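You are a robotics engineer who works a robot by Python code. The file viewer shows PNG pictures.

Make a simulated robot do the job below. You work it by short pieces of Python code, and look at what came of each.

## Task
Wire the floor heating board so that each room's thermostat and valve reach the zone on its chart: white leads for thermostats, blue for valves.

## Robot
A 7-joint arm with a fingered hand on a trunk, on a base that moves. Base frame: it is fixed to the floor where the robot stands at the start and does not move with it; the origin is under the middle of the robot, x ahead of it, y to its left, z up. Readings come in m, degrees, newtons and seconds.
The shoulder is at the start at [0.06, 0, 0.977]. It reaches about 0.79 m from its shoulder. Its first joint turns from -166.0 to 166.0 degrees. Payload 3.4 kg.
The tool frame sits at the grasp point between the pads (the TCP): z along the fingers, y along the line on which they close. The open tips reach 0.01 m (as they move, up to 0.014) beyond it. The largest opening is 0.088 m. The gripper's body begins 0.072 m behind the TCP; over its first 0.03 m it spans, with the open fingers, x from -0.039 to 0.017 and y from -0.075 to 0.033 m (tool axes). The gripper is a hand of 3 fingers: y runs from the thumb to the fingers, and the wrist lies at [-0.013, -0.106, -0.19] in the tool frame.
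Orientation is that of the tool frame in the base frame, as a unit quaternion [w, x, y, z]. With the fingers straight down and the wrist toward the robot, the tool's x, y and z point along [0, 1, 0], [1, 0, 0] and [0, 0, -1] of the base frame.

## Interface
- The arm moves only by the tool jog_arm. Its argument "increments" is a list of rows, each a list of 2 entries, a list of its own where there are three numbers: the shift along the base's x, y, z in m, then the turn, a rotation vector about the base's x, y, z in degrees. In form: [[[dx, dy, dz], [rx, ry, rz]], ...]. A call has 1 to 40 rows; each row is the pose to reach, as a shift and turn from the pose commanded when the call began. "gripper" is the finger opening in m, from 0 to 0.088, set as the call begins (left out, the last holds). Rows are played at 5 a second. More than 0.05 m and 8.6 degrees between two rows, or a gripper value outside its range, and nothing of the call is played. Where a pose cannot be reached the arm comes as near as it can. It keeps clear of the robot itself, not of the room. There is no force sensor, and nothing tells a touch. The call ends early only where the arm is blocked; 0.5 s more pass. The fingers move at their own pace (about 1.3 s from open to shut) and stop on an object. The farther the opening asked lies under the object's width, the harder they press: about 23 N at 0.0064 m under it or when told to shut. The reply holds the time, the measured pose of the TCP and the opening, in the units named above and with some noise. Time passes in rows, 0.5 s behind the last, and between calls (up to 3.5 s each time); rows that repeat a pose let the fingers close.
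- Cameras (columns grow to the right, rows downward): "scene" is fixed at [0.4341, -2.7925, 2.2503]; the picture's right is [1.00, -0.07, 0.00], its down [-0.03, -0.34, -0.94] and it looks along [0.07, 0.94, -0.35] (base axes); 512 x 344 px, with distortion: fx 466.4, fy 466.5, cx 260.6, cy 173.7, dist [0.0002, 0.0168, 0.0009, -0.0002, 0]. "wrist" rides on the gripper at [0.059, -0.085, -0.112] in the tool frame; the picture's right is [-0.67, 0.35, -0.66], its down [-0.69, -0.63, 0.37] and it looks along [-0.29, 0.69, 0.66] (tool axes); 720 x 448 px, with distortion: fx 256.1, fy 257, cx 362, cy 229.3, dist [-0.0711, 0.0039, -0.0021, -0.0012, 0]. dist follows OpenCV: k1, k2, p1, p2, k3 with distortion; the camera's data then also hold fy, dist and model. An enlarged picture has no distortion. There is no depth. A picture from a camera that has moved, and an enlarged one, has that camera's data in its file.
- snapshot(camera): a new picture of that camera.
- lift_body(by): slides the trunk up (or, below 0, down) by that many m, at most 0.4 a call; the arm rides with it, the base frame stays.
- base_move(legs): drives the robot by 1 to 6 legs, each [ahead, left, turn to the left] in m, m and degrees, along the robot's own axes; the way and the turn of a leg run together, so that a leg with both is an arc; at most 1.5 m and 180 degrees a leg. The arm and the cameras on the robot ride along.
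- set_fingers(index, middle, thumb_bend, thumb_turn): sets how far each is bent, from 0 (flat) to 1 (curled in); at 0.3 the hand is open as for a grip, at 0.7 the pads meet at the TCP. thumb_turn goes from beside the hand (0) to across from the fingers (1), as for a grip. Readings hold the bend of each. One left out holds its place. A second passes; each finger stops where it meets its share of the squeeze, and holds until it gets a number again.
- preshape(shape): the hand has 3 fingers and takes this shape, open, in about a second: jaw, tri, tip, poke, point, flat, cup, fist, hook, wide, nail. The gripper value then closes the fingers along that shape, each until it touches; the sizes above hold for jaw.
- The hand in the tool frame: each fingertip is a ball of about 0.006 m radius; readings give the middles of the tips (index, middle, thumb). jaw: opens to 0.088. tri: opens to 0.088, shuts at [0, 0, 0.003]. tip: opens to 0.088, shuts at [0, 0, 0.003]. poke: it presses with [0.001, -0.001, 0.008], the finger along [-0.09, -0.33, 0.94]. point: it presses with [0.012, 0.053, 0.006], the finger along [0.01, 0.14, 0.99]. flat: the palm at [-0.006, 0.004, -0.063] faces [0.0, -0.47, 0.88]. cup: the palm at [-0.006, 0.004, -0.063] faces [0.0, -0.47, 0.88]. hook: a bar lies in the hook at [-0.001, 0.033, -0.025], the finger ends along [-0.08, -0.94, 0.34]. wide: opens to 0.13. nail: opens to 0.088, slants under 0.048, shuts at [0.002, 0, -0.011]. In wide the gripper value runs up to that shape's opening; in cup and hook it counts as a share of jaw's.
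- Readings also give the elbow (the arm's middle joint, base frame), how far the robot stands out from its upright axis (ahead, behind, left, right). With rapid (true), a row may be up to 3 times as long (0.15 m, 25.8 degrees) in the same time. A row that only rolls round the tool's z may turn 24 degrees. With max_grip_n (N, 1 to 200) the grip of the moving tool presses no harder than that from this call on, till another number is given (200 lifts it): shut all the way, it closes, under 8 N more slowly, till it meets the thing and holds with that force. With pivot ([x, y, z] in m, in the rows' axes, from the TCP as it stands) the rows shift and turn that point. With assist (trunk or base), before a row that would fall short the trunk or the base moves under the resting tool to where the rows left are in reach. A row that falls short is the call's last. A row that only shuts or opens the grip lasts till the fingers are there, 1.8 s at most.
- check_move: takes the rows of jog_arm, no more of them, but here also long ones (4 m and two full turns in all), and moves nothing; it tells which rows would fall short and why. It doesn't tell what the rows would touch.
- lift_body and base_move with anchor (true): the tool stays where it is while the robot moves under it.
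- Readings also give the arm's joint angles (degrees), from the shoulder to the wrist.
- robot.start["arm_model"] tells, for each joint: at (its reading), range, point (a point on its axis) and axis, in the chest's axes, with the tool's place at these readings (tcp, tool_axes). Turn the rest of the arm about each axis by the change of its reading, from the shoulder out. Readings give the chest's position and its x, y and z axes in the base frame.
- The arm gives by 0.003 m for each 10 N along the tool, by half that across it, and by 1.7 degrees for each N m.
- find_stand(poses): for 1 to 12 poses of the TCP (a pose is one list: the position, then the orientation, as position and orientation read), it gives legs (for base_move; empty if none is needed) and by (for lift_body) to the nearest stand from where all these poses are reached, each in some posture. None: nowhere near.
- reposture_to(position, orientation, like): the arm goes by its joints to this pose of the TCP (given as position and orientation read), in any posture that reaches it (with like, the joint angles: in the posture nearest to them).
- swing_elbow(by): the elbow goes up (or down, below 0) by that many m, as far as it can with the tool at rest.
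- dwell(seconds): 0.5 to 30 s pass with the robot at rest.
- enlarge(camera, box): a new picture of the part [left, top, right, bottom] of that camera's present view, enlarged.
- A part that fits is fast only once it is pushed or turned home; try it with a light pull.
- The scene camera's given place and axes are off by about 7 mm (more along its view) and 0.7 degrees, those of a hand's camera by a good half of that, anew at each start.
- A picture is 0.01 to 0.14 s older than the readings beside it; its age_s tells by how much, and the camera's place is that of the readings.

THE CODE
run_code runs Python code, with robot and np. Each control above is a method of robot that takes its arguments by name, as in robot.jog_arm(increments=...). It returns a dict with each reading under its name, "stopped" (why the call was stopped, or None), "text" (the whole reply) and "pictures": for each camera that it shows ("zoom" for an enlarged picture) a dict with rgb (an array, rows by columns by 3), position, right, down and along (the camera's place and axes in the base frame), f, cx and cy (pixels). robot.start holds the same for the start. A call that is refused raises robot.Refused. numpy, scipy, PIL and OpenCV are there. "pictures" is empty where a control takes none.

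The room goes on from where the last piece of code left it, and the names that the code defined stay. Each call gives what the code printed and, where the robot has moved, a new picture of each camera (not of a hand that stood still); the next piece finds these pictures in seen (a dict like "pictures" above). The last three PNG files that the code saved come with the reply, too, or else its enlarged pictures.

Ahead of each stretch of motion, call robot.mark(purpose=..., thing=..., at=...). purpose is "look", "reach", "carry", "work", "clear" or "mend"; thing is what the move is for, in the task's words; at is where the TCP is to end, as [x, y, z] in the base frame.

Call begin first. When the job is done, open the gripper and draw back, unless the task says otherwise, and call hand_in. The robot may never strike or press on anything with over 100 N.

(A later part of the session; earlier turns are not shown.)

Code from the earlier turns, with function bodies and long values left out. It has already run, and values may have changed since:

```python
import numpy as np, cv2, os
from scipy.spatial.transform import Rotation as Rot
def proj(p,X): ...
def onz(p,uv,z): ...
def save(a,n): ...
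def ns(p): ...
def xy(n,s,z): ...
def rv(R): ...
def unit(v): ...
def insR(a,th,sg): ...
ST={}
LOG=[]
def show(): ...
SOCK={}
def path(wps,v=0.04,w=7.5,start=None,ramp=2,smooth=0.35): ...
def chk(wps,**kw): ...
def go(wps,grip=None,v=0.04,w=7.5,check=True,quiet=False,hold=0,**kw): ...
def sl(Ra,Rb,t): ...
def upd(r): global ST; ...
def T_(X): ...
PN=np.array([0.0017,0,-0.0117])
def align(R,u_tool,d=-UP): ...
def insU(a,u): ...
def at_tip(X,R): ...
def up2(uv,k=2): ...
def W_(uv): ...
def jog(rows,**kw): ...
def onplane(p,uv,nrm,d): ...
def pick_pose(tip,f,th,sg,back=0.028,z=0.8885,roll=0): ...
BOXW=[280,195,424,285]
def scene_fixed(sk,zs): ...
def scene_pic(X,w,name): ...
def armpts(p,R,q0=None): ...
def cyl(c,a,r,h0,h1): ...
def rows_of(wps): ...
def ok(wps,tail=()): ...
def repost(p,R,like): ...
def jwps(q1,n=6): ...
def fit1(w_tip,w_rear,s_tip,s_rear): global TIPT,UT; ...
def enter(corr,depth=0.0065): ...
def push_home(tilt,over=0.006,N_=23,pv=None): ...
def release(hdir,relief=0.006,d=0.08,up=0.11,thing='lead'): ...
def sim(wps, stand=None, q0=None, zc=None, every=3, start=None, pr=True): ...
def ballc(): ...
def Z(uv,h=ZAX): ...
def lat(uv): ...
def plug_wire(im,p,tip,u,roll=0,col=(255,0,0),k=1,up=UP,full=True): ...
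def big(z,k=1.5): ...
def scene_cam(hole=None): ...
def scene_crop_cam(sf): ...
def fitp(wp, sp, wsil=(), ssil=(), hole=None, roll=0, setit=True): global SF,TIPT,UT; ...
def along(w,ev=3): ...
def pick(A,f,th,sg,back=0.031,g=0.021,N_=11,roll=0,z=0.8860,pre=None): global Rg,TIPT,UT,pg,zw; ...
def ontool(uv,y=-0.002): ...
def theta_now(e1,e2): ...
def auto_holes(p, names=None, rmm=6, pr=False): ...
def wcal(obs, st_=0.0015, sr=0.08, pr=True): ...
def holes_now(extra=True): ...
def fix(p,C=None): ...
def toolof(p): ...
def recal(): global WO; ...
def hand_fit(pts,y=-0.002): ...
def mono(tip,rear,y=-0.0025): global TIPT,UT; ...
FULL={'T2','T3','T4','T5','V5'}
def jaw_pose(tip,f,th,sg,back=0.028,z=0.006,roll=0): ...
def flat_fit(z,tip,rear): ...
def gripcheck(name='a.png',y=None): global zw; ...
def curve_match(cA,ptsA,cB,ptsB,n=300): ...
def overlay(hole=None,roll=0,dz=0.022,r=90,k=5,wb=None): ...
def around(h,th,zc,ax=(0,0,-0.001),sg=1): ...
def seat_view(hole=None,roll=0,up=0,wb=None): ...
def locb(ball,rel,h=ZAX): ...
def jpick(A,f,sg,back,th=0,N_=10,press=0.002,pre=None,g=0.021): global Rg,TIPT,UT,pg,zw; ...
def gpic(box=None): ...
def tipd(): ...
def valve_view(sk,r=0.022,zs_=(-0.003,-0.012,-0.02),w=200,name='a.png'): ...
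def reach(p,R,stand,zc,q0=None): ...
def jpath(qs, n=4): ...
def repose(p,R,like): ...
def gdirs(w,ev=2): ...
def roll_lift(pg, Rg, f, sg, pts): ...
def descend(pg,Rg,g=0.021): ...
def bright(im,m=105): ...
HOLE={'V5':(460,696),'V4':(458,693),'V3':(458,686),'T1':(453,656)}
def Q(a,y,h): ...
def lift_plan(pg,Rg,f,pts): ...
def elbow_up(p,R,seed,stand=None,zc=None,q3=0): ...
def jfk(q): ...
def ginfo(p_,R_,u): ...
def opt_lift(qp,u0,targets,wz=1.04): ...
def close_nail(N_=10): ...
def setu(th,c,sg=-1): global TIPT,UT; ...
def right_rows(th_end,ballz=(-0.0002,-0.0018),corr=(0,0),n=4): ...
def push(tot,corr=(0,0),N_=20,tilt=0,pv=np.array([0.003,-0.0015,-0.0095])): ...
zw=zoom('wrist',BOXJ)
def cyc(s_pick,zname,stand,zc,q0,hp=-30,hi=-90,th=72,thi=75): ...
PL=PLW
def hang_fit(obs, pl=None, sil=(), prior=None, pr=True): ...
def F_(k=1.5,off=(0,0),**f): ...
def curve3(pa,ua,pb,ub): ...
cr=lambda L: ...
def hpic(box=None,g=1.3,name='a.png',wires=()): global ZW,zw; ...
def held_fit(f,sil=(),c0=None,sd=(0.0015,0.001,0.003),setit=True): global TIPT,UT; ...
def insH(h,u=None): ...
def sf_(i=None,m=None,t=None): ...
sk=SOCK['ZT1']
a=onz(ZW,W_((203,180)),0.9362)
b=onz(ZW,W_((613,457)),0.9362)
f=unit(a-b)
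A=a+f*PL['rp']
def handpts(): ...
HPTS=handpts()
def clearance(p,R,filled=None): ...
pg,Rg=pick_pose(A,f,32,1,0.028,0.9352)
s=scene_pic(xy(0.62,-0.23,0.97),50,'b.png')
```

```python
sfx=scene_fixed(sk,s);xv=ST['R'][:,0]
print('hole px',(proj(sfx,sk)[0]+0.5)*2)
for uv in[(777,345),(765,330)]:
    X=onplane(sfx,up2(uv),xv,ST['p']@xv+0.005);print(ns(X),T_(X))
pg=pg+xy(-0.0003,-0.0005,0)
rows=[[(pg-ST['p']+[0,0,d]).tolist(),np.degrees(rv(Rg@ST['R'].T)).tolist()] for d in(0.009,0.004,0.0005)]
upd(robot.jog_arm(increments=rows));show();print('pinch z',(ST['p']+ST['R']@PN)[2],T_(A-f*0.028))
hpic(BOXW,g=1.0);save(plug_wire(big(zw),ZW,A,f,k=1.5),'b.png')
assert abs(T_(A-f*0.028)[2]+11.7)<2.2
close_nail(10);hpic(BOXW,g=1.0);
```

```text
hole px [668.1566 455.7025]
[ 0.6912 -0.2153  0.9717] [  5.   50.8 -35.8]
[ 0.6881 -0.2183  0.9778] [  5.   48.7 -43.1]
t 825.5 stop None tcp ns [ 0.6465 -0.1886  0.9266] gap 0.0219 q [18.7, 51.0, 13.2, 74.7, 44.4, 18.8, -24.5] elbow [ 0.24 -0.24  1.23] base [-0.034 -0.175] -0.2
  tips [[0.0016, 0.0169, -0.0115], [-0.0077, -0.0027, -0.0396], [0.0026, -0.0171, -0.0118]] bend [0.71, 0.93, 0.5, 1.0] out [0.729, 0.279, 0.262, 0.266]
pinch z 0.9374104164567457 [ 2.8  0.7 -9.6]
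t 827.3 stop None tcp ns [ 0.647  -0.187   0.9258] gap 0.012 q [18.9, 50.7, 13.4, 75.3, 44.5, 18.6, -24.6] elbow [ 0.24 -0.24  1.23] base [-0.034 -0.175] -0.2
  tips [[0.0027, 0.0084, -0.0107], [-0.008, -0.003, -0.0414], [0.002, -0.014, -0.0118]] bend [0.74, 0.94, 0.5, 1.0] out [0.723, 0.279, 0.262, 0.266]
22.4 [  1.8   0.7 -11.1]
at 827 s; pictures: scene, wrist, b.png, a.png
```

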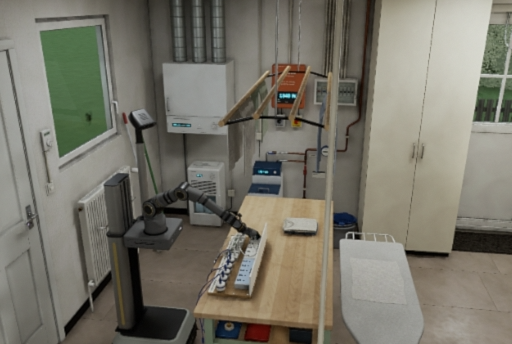

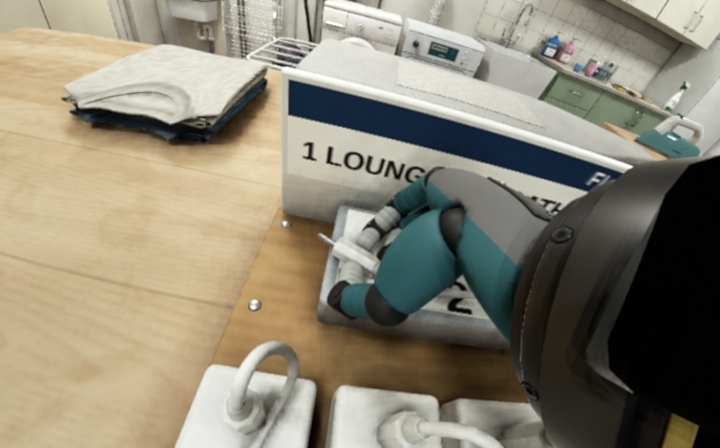

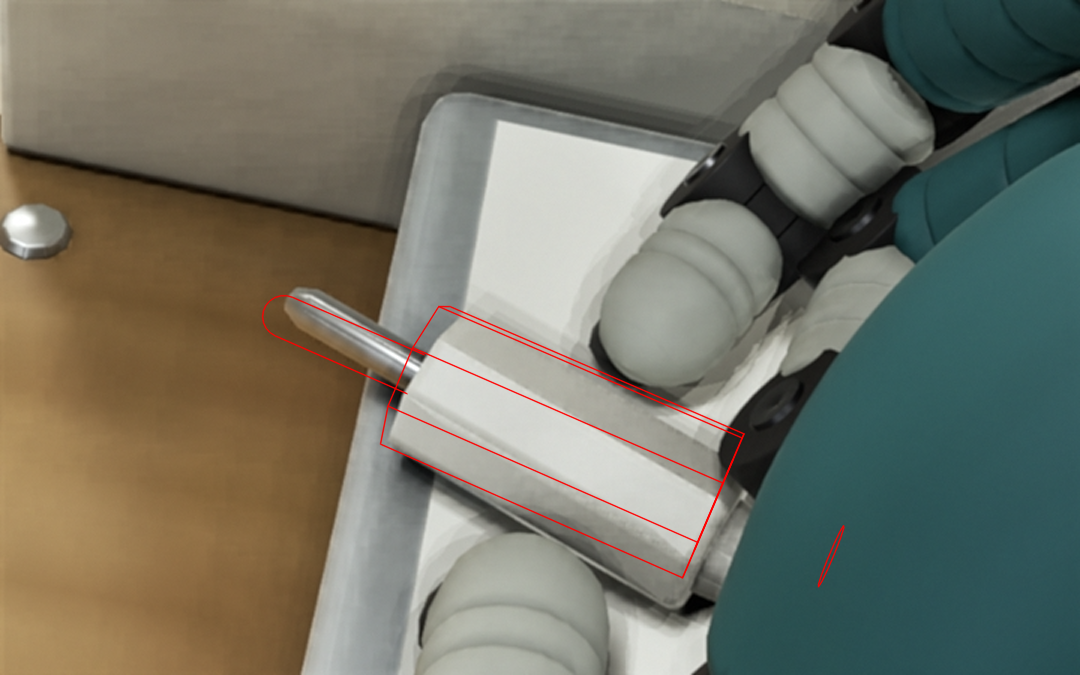

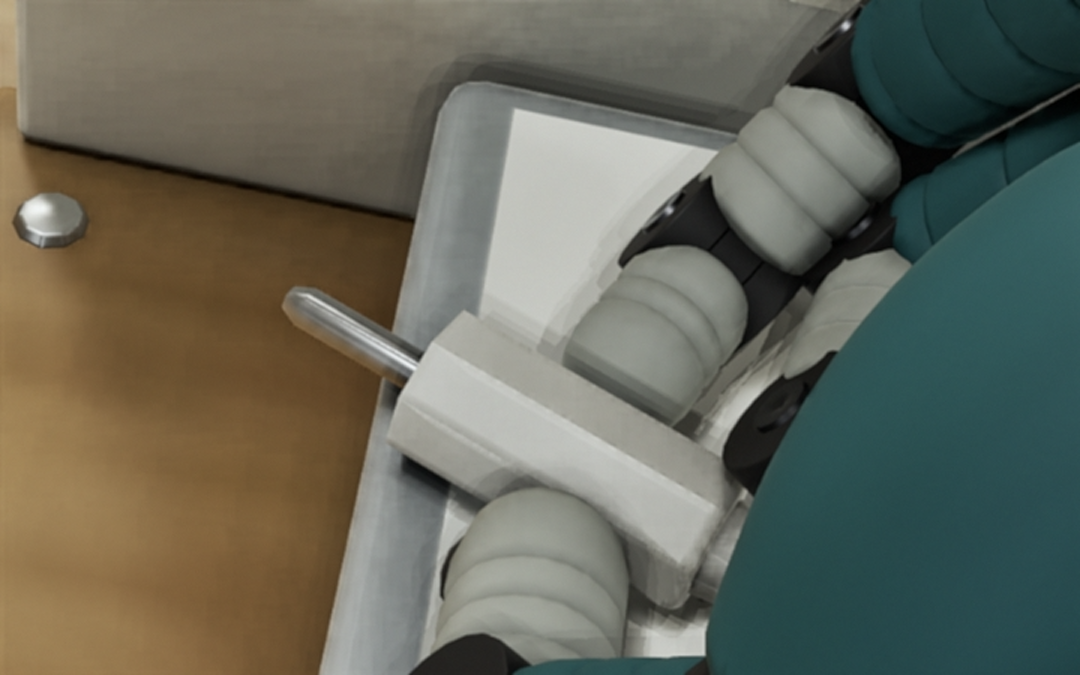

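```python
rs=np.random.RandomState(2);sph=np.array([unit(v) for v in rs.randn(120,3)])
HPTS['fing']=np.vstack([np.array([0.005,0.040,-0.036])+0.009*sph,np.array([-0.012,0.028,-0.030])+0.009*sph,np.array([0.003,-0.040,-0.025])+0.010*sph])
a=onz(ZW,W_((300,303)),0.9365);b=onz(ZW,W_((710,537)),0.9365);f=unit(a-b);A=a+f*PL['rp'];print(np.linalg.norm(a-b),ns(f))
UT=ST['R'].T@f;TIPT=ST['R'].T@(A-ST['p']);print(UT,TIPT,(TIPT-UT*0.028))
def wclear(w,ev=2):
    rows=path(w)
    for i in list(range(0,len(rows),ev))+[len(rows)-1]:
        R_=Rot.from_rotvec(np.radians(rows[i][1])).as_matrix()@ST['R'];p_=ST['p']+rows[i][0];print(i,'tip',(ns(p_+R_@TIPT-sk)*1e3).round(0),clearance(p_,R_))
Ri=insR(55,55,1);ph=at_tip(sk+[0,0,0.008],Ri);Rm=sl(ST['R'],Ri,0.5)
w=[(ST['p']+[0,0,0.012],ST['R']),(sk+xy(-0.008,0.005,0.045)-Rm@PN,Rm),(ph+[0,0,0.004],Ri),(ph,Ri)]
wclear(w);sim(w);chk(w);print(ns(Ri@UT))
```

```text
0.03809019372656453 [0.4112 0.9116 0.    ]
[0.8425 0.129  0.523 ] [0.0265 0.002  0.0039] [ 0.0029 -0.0016 -0.0108]
0 tip [-3. 44. 19.] {'ring': ('T3', 29), 'drum': ('T3', 81), 'cam': ('T1', 90), 'body': ('T2', 23), 'fing': ('chart', 12)}
2 tip [-5. 44. 29.] {'ring': ('T2', 47), 'drum': ('T3', 103), 'cam': ('T1', 97), 'body': ('chart', 35), 'fing': ('chart', 10)}
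4 tip [-7. 38. 32.] {'ring': ('T2', 61), 'drum': ('T3', 118), 'cam': ('T1', 98), 'body': ('chart', 36), 'fing': ('chart', 8)}
6 tip [-8. 30. 29.] {'ring': ('T2', 67), 'drum': ('T2', 124), 'cam': ('T1', 90), 'body': ('chart', 41), 'fing': ('chart', 8)}
8 tip [-6. 20. 24.] {'ring': ('T2', 67), 'drum': ('T2', 121), 'cam': ('T1', 80), 'body': ('chart', 42), 'fing': ('chart', 6)}
10 tip [-1.  8. 18.] {'ring': ('T2', 65), 'drum': ('T2', 115), 'cam': ('T1', 69), 'body': ('chart', 37), 'fing': ('chart', 4)}
12 tip [ 0.  1. 13.] {'ring': ('T2', 59), 'drum': ('T2', 109), 'cam': ('T2', 61), 'body': ('chart', 34), 'fing': ('chart', 6)}
13 tip [-0.  0.  8.] {'ring': ('T2', 54), 'drum': ('T2', 104), 'cam': ('T2', 56), 'body': ('chart', 31), 'fing': ('chart', 7)}
0 [ 18.  49.  12.  75.  44.  20. -23.] err 0.000 elb [ 0.24 -0.24  1.24] wr [ 0.51 -0.26  1.09]
3 [ 12.  46.   6.  73.  34.  22. -27.] err 0.000 elb [ 0.23 -0.22  1.25] wr [ 0.52 -0.25  1.12]
6 [  8.  45.   3.  72.  25.  21. -36.] err 0.000 elb [ 0.23 -0.2   1.25] wr [ 0.52 -0.23  1.14]
9 [  5.  46.   1.  71.  16.  17. -46.] err 0.000 elb [ 0.24 -0.2   1.25] wr [ 0.53 -0.22  1.14]
12 [  3.  46.  -1.  73.   8.  12. -56.] err 0.000 elb [ 0.24 -0.19  1.25] wr [ 0.53 -0.21  1.12]
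13 [  3.  47.  -1.  73.   7.  11. -57.] err 0.000 elb [ 0.24 -0.19  1.24] wr [ 0.52 -0.21  1.12]
14 every row is in reach
fingertips at the last pose, as now bent (base frame): [[0.61, -0.351, 0.964], [0.596, -0.343, 1.001], [0.592, -0.36, 0.965]]
[-0.1182  0.3936 -0.9117]
at 831 s; pictures: scene, wrist
```

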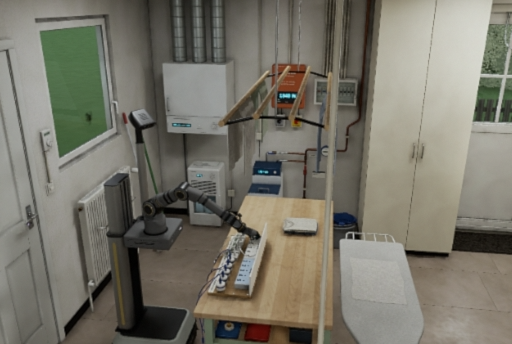

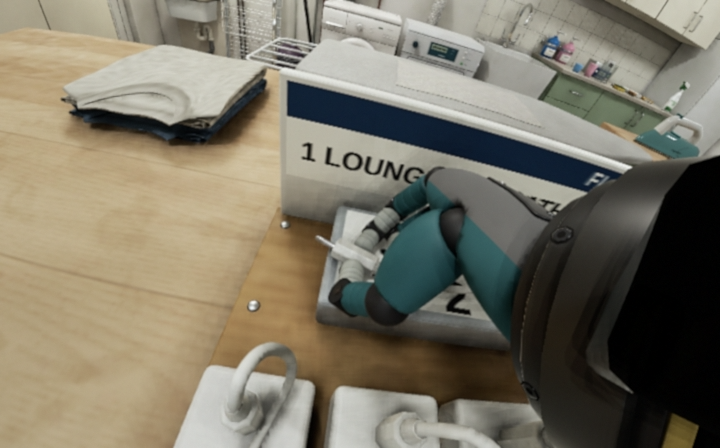

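```python
HPTS['brk']=np.array([np.array([0.02,-0.055,-0.12])*(1-t)+np.array([0.058,-0.101,-0.124])*t for t in np.linspace(0,1,8)])
for h in(35,45,55,65):
    for th in(32,42):
        u_=unit([np.cos(np.radians(th)),UT[1],np.sin(np.radians(th))]);R_=insU(h,u_);p_=sk+[0,0,0.0145]-R_@PN;print(h,th,clearance(p_,R_),'cam',ns(p_+R_@np.array([0.058,-0.101,-0.124])).round(3))
hpic(BOXW,g=1.0);save(plug_wire(big(zw),ZW,A,f,k=1.5),'a.png')
```

```text
35 32 {'ring': ('T2', 11), 'drum': ('T2', 70), 'cam': ('floor', 29), 'body': ('T2', 13), 'fing': ('floor', 6), 'brk': ('T2', 36)} cam [ 0.5   -0.218  0.969]
35 42 {'ring': ('T2', 24), 'drum': ('T2', 80), 'cam': ('T2', 39), 'body': ('T2', 23), 'fing': ('floor', 9), 'brk': ('T2', 46)} cam [ 0.504 -0.218  0.991]
45 32 {'ring': ('T1', 15), 'drum': ('T1', 68), 'cam': ('floor', 26), 'body': ('T2', 8), 'fing': ('floor', 6), 'brk': ('T1', 33)} cam [ 0.5   -0.19   0.969]
45 42 {'ring': ('T2', 28), 'drum': ('T2', 82), 'cam': ('floor', 40), 'body': ('T2', 19), 'fing': ('floor', 9), 'brk': ('T1', 48)} cam [ 0.505 -0.191  0.991]
55 32 {'ring': ('T1', 14), 'drum': ('T1', 62), 'cam': ('floor', 18), 'body': ('T2', 12), 'fing': ('floor', 6), 'brk': ('T1', 26)} cam [ 0.506 -0.163  0.969]
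55 42 {'ring': ('T1', 29), 'drum': ('T1', 77), 'cam': ('T1', 35), 'body': ('T2', 20), 'fing': ('floor', 9), 'brk': ('T1', 41)} cam [ 0.511 -0.164  0.991]
65 32 {'ring': ('T1', 16), 'drum': ('T1', 62), 'cam': ('floor', 13), 'body': ('chart', 19), 'fing': ('floor', 6), 'brk': ('T1', 27)} cam [ 0.516 -0.137  0.969]
65 42 {'ring': ('T1', 30), 'drum': ('T1', 75), 'cam': ('T1', 28), 'body': ('chart', 15), 'fing': ('chart', 6), 'brk': ('T1', 39)} cam [ 0.521 -0.139  0.991]
at 834 s; pictures: a.png
```

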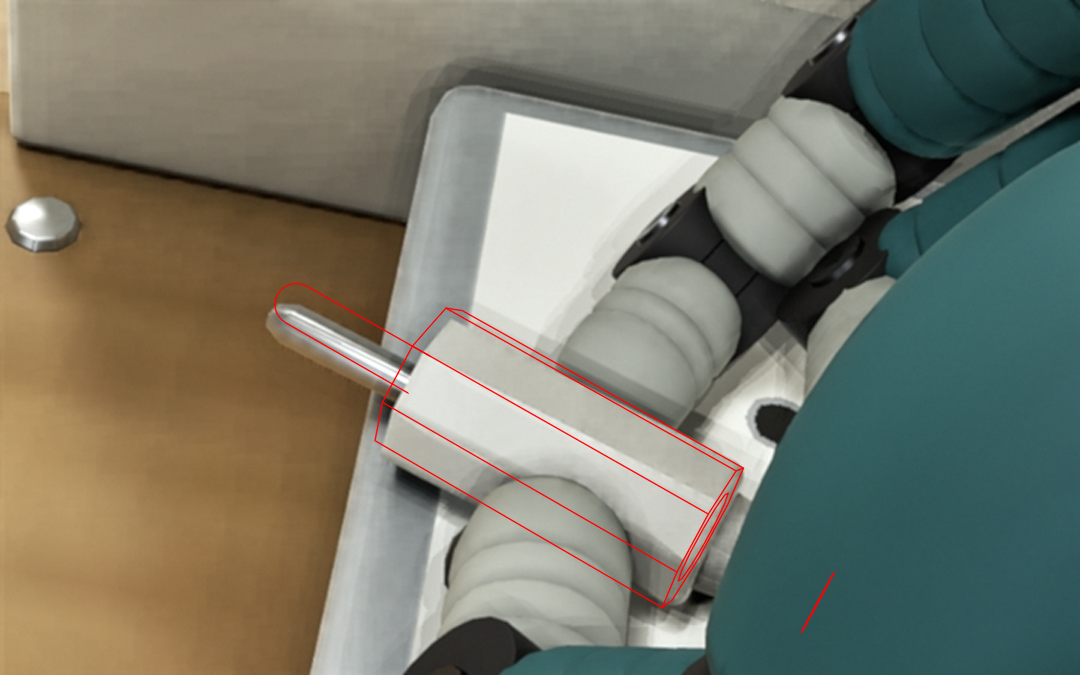

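```python
UT=unit([0.845,0.07,0.53]);TIPT=np.array([0.003,-0.002,-0.0108])+UT*0.0285
robot.mark(purpose='carry',thing='white lead from the LOUNGE thermostat to thermostat zone 1',at=(sk+[0,0,0.008]).tolist())
Ri=insU(52,unit([np.cos(np.radians(38)),0.07,np.sin(np.radians(38))]));ph=at_tip(sk+[0,0,0.010],Ri);Rm=sl(ST['R'],Ri,0.5)
w=[(ST['p']+xy(-0.002,0,0.012),ST['R']),(sk+xy(-0.012,0.005,0.048)-Rm@PN,Rm),(ph+xy(-0.001,0,0.005),Ri),(ph,Ri)]
wclear(w,4);go(w)
recal();overlay(wb=BOXW);s=scene_pic(xy(0.61,-0.2,0.97),55,'c.png')
```

```text
0 tip [-6. 45. 18.] {'ring': ('T3', 28), 'drum': ('T3', 82), 'cam': ('T1', 90), 'body': ('T2', 24), 'fing': ('floor', 13), 'brk': ('T2', 86)}
4 tip [-11.  40.  32.] {'ring': ('T2', 61), 'drum': ('T2', 119), 'cam': ('T1', 97), 'body': ('chart', 41), 'fing': ('chart', 12), 'brk': ('T2', 112)}
8 tip [-14.  24.  26.] {'ring': ('T2', 67), 'drum': ('T2', 124), 'cam': ('T1', 79), 'body': ('chart', 50), 'fing': ('chart', 14), 'brk': ('T1', 98)}
12 tip [-8.  8. 18.] {'ring': ('T2', 59), 'drum': ('T1', 109), 'cam': ('T1', 57), 'body': ('T2', 45), 'fing': ('chart', 15), 'brk': ('T1', 74)}
15 tip [-0.  0. 10.] {'ring': ('T1', 45), 'drum': ('T1', 92), 'cam': ('T1', 44), 'body': ('T2', 35), 'fing': ('chart', 12), 'brk': ('T1', 57)}
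t 838.2 stop None tcp ns [ 0.6681 -0.2185  0.9634] gap 0.0075 q [-17.1, 46.7, -22.9, 81.6, -1.9, -2.1, -47.0] elbow [ 0.23 -0.13  1.25] base [-0.034 -0.175] -0.2
  tips [[0.0026, 0.0082, -0.0115], [-0.0074, -0.0025, -0.0487], [0.0026, -0.0119, -0.0122]] bend [0.74, 1.0, 0.5, 1.0] out [0.726, 0.279, 0.262, 0.266]
  err mm [-0.1 -0.5 -0.6] deg [-0.07  0.28  0.17] rows 16
wcal ['ZT1', 'ZT2', 'ZT3', 'ZT4'] shift [1.01 0.66 0.57] sd [0.37 0.24 0.21] rot [-0.02 -0.    0.02] rms mm 0.03
WO [0.33 0.92 0.43] 4
sock in wrist pic [152.4868 263.2845] in scene pic [449.0808 661.588 ]
tip-sock [0.8 0.1 9.9] u [-0.0676  0.0791 -0.9946]
at 840 s; pictures: scene, wrist, a.png, b.png, c.png
```

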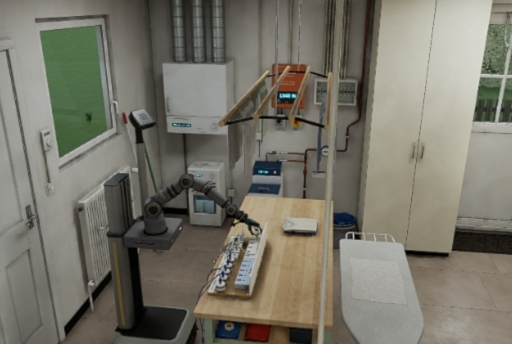

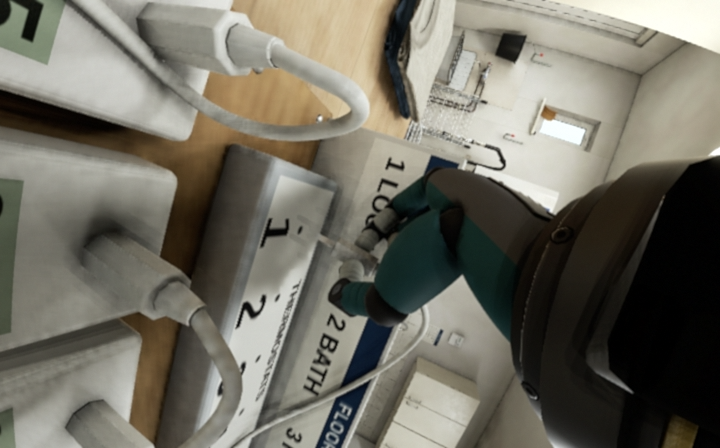

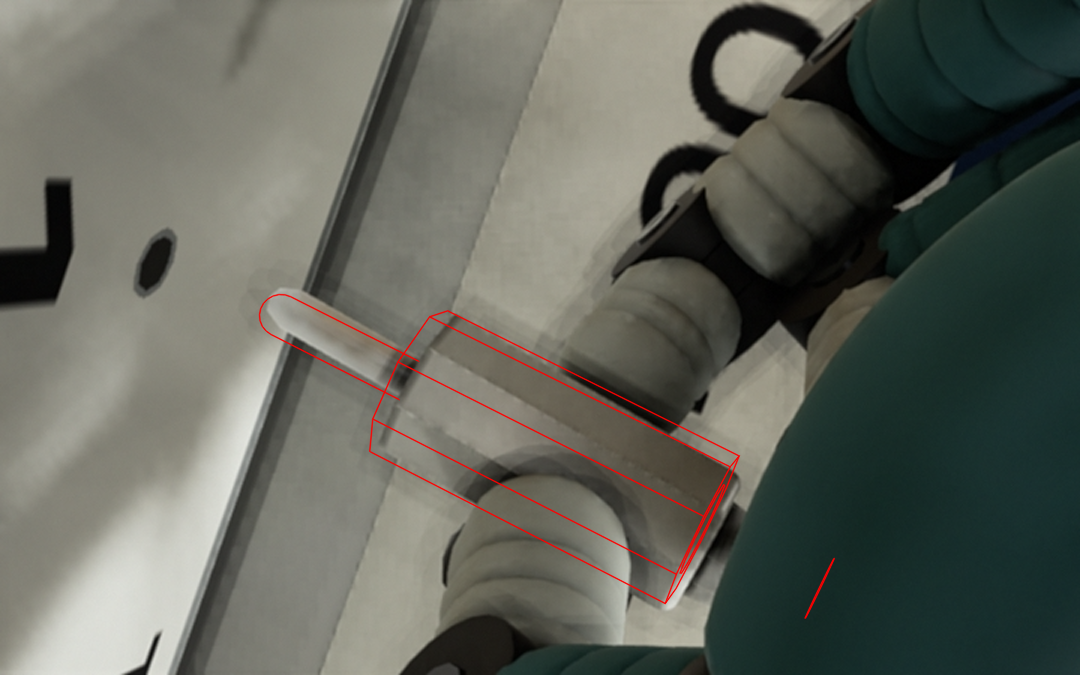

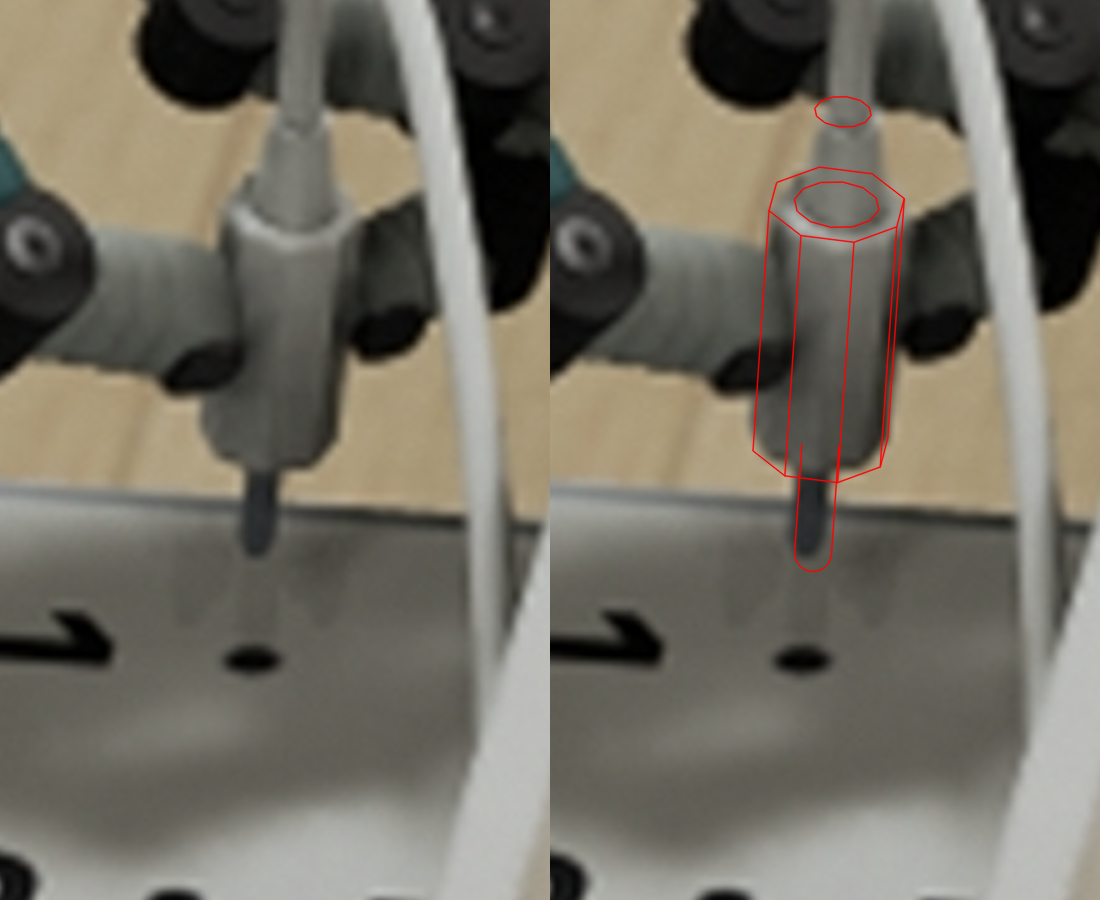

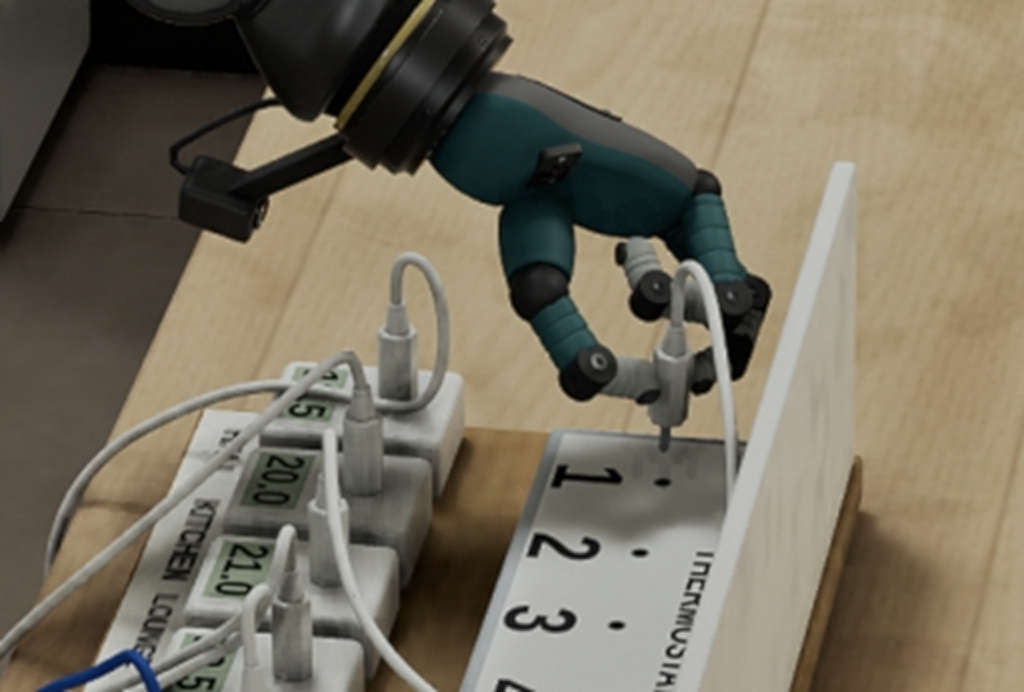

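```python
HOLE['ZT1']=(452,661)
T,u=fitp(dict(ball=(286,309),rear=(708,540)),dict(ball=(456,541),front=(469,445),rear=(493,211),rel=(501,127)),wsil=[[(470,326),(730,474),(385,455),(665,608)]],ssil=[[(403,410),(424,225),(537,420),(556,235)]],hole=HOLE['ZT1'])
```

```text
res [-0.   0.2  1.1  1.6  3.1  0.1  0.2 -1.3 -0.9 -0.7 -0.3 -1.7  0.3  1.5 -2.7  2.4 -1.2 -0.8  0.5 -0.2  0.2 -0.6 -0.1]
u ns [-0.1062  0.1284 -0.986 ] u tool [0.877  0.0695 0.4755] th 28.5 tip tool [27.3 -0.1  3.3] tip-sock [ 0.1  0.9 10.4] sd [0.13 0.09 0.18]
at 840 s; pictures: a.png, b.png
```

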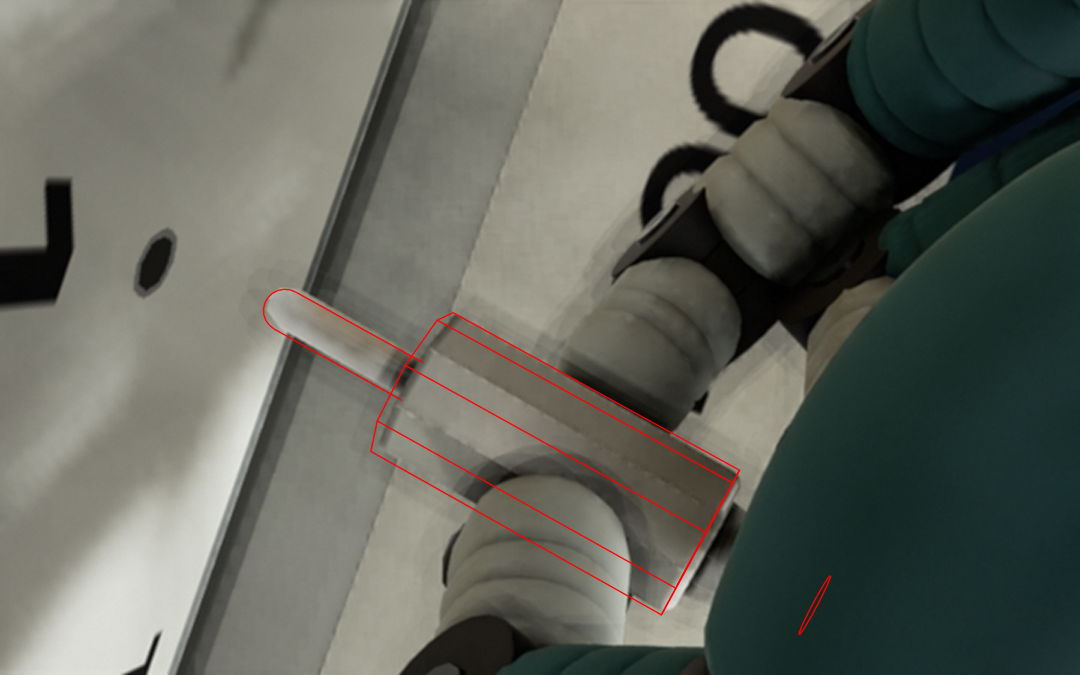

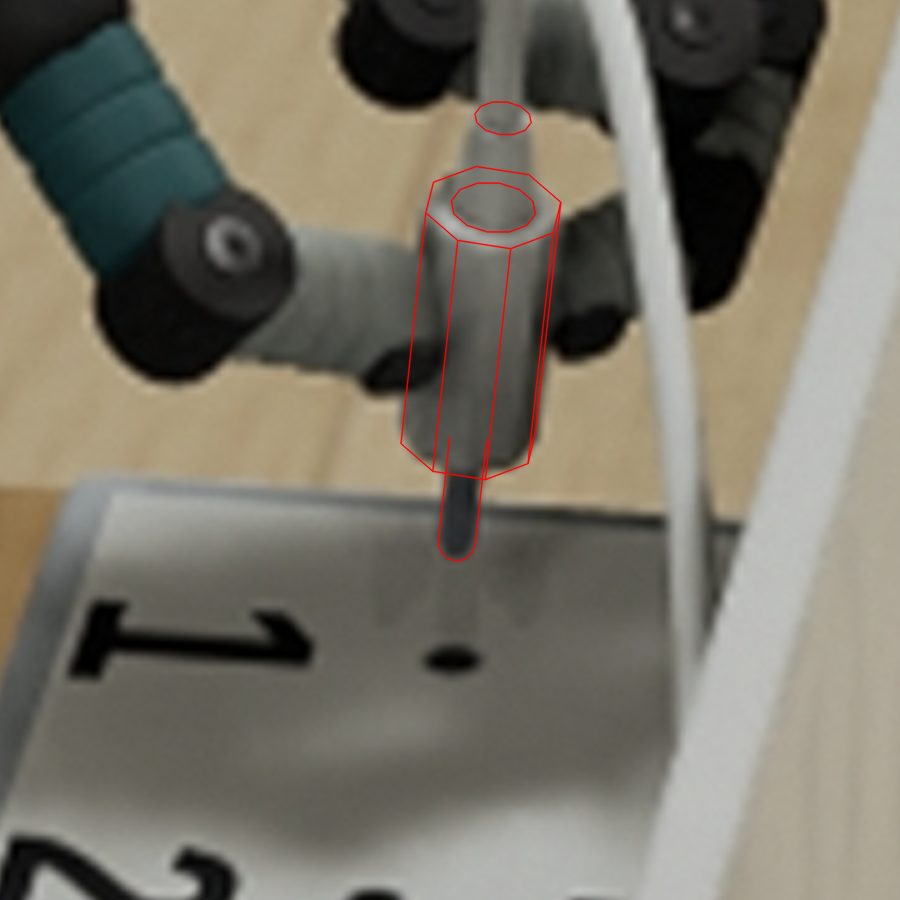

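```python
robot.mark(purpose='work',thing='white plug into thermostat zone 1',at=(sk+[0,0,0.008]).tolist())
ut=unit([np.cos(np.radians(31.5)),UT[1],np.sin(np.radians(31.5))]);Ri=align(ST['R'],ut);print(clearance(at_tip(sk-[0,0,0.0135],Ri),Ri))
go([(at_tip(sk+[0,0,0.003],Ri),Ri)],v=0.003,w=3)
overlay(HOLE['ZT1'],wb=BOXW);s=scene_pic(xy(0.61,-0.2,0.97),55,'c.png')
```

```text
{'ring': ('T1', 13), 'drum': ('T1', 61), 'cam': ('floor', 14), 'body': ('T2', 7), 'fing': ('floor', 9), 'brk': ('T1', 25)}
t 842.0 stop None tcp ns [ 0.6678 -0.2161  0.9577] gap 0.0074 q [-27.4, 51.2, -35.1, 85.1, 3.5, -9.6, -45.9] elbow [ 0.24 -0.09  1.23] base [-0.034 -0.175] -0.2
  tips [[0.0026, 0.0082, -0.0115], [-0.0074, -0.0025, -0.0487], [0.0026, -0.0119, -0.0122]] bend [0.74, 1.0, 0.5, 1.0] out [0.724, 0.279, 0.262, 0.266]
  err mm [ 0.6  0.5 -0.3] deg [-0.01 -0.14 -0.03] rows 5
sock in wrist pic [231.4354 291.9052] in scene pic [449.0808 661.588 ]
tip-sock [0.8 0.5 2.7] u [-0.0295  0.0424 -0.9987]
at 843 s; pictures: scene, wrist, a.png, b.png, c.png
```

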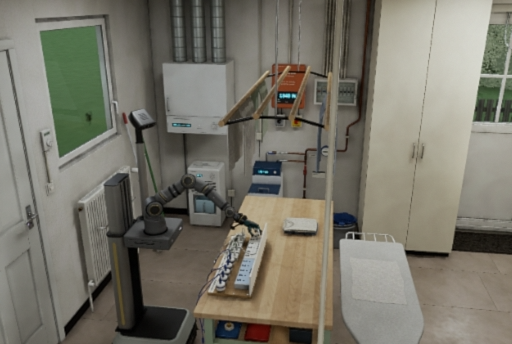

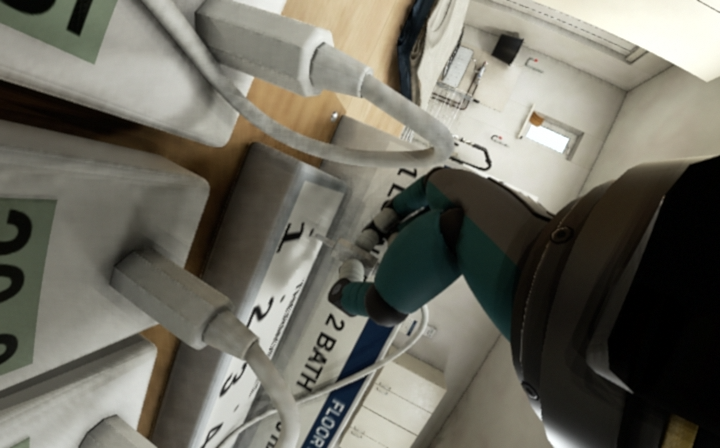

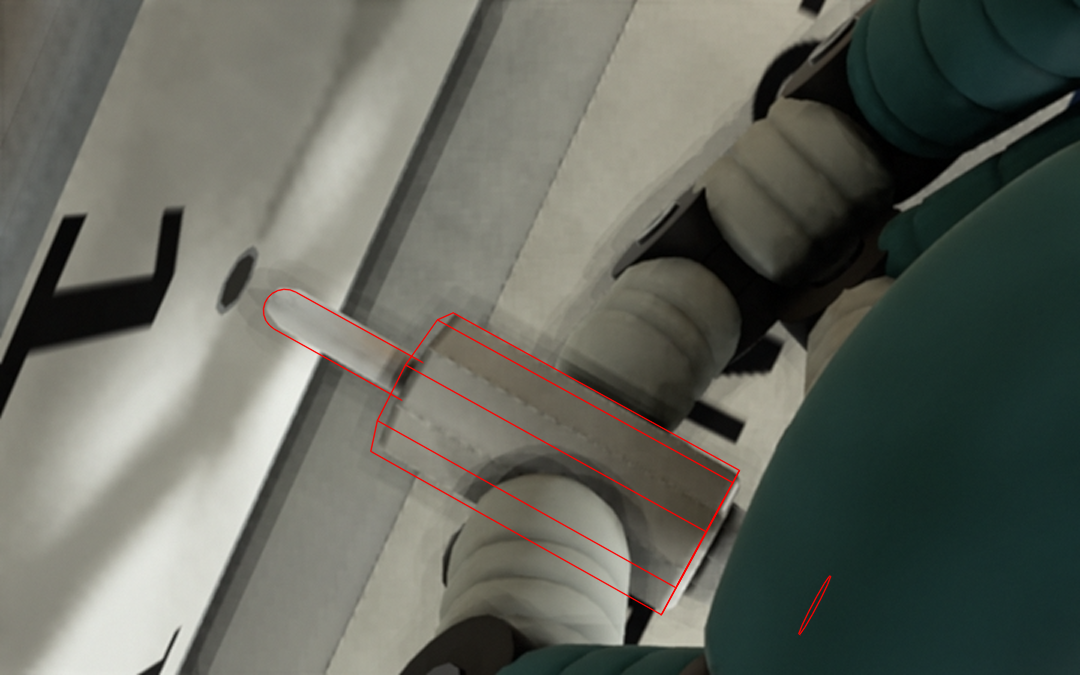

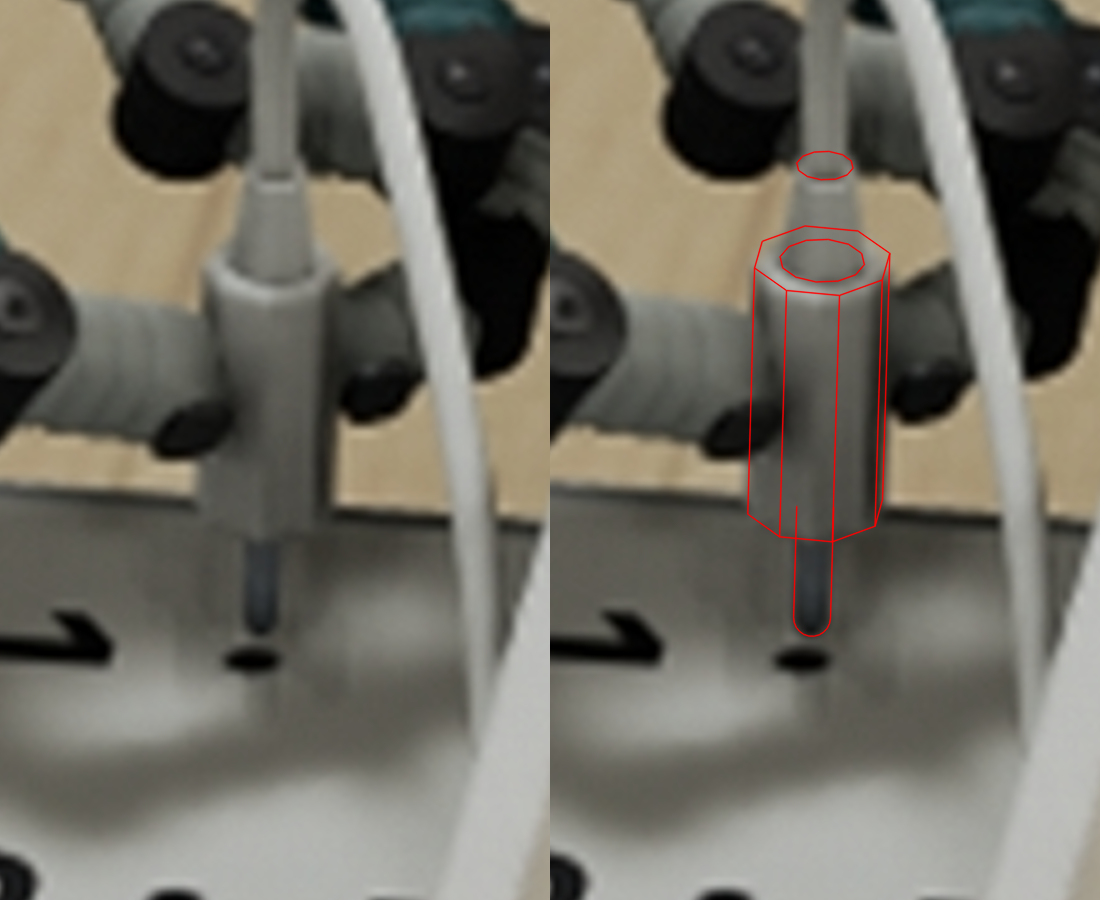

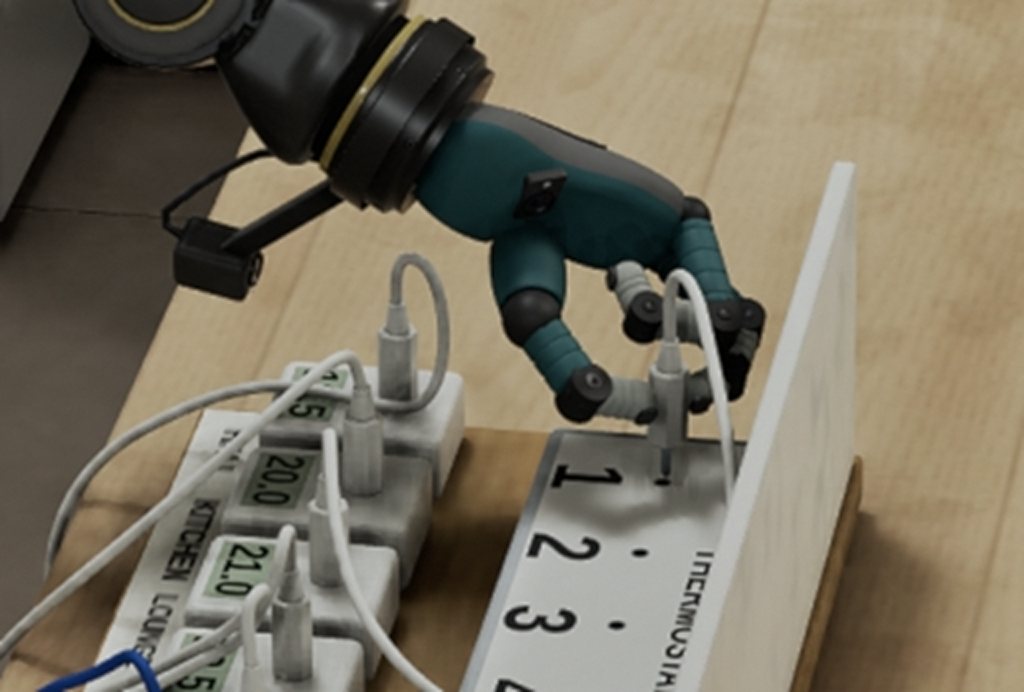

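```python
recal();overlay(HOLE['ZT1'],wb=BOXW)
T,u=fitp(dict(ball=(286,309),rear=(708,540)),dict(ball=(461,617),rear=(472,264),rel=(475,175)),wsil=[[(470,326),(730,474),(385,455),(665,608)]],hole=HOLE['ZT1'])
e=ns(T-sk)*1e3
if np.hypot(e[0],e[1])<2:
    enter((-e[0],-e[1]),0.0055);overlay(HOLE['ZT1'],wb=BOXW)
```

```text
wcal ['ZT1', 'ZT2', 'ZT4'] shift [ 0.28 -1.01  0.02] sd [0.41 0.25 0.19] rot [-0.04  0.01  0.02] rms mm 0.07
WO [ 0.61 -0.09  0.45] 3
sock in wrist pic [238.4634 279.7718] in scene pic [449.0808 661.588 ]
tip-sock [ 1.3 -0.8  2.4] u [-0.0297  0.0423 -0.9987]
res [-0.  -0.6  1.   0.3  3.1  1.  -0.4  0.3  0.1 -0.8  0.2  1.3 -2.7  2.5 -1.1 -0.9]
u ns [-0.0349  0.0438 -0.9984] u tool [0.8792 0.0662 0.4718] th 28.2 tip tool [27.3 -0.5  2.7] tip-sock [ 0.8 -0.6  2.8] sd [0.21 0.1  0.18]
entered: short by mm 3.0 tip-sock [-1.1 -0.3 -2.5]
sock in wrist pic [301.7234 310.7215] in scene pic [449.0808 661.588 ]
tip-sock [-1.1 -0.3 -2.5] u [-0.0346  0.0433 -0.9985]
at 850 s; pictures: scene, wrist, a.png, b.png
```

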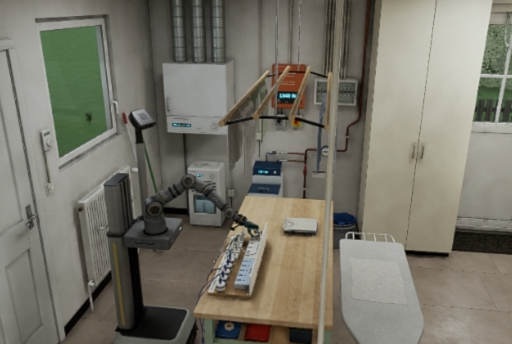

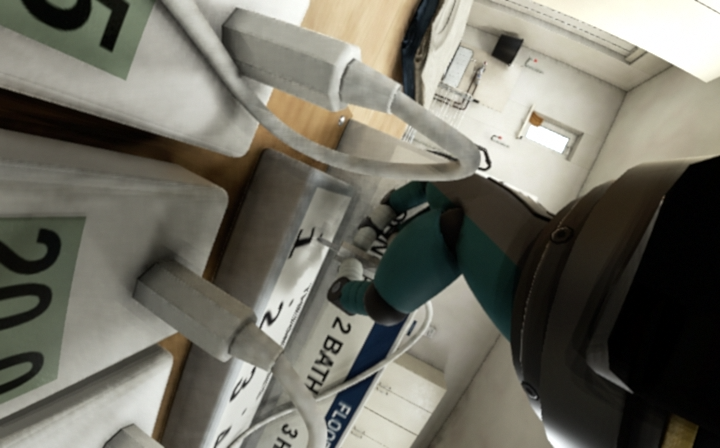

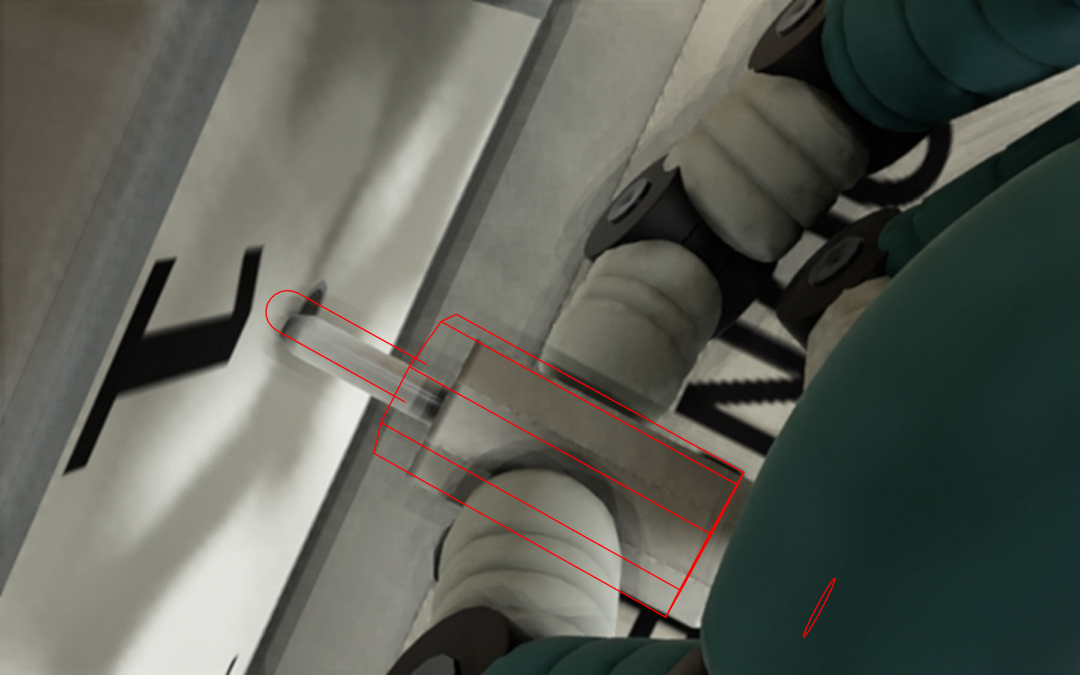

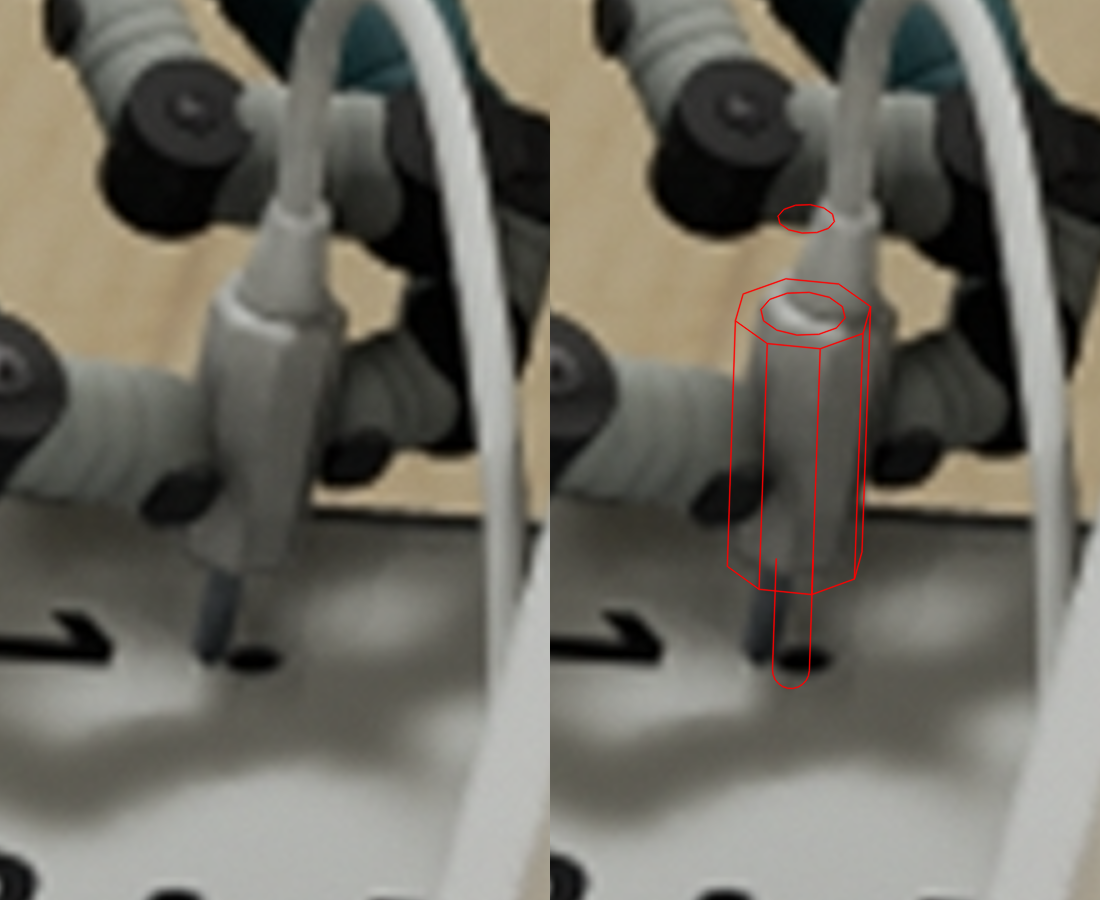

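```python
robot.mark(purpose='mend',thing='white plug into thermostat zone 1',at=(sk+[0,0,0.008]).tolist())
jog([xy(0,0,0.004),xy(0.0015,0,0.0075)])
recal();overlay(HOLE['ZT1'],wb=BOXW)
```

```text
t 851.1 stop None tcp ns [ 0.6683 -0.2161  0.9565] gap 0.0067 q [-27.5, 51.4, -35.2, 85.0, 3.5, -9.7, -45.8] elbow [ 0.23 -0.09  1.23] base [-0.034 -0.175] -0.2
  tips [[0.0035, 0.008, -0.0096], [-0.0074, -0.0025, -0.0487], [0.0043, -0.0116, -0.0103]] bend [0.74, 1.0, 0.5, 1.0] out [0.724, 0.279, 0.262, 0.266]
wcal ['ZT1', 'ZT2', 'ZT4'] shift [-0.2  -0.84  0.37] sd [0.42 0.25 0.18] rot [-0.03  0.01  0.  ] rms mm 0.05
WO [ 0.41 -0.93  0.82] 3
sock in wrist pic [244.0911 286.8586] in scene pic [449.0808 661.588 ]
tip-sock [ 0.3 -0.2  2.2] u [-0.0379  0.0437 -0.9983]
at 851 s; pictures: scene, wrist, a.png, b.png
```

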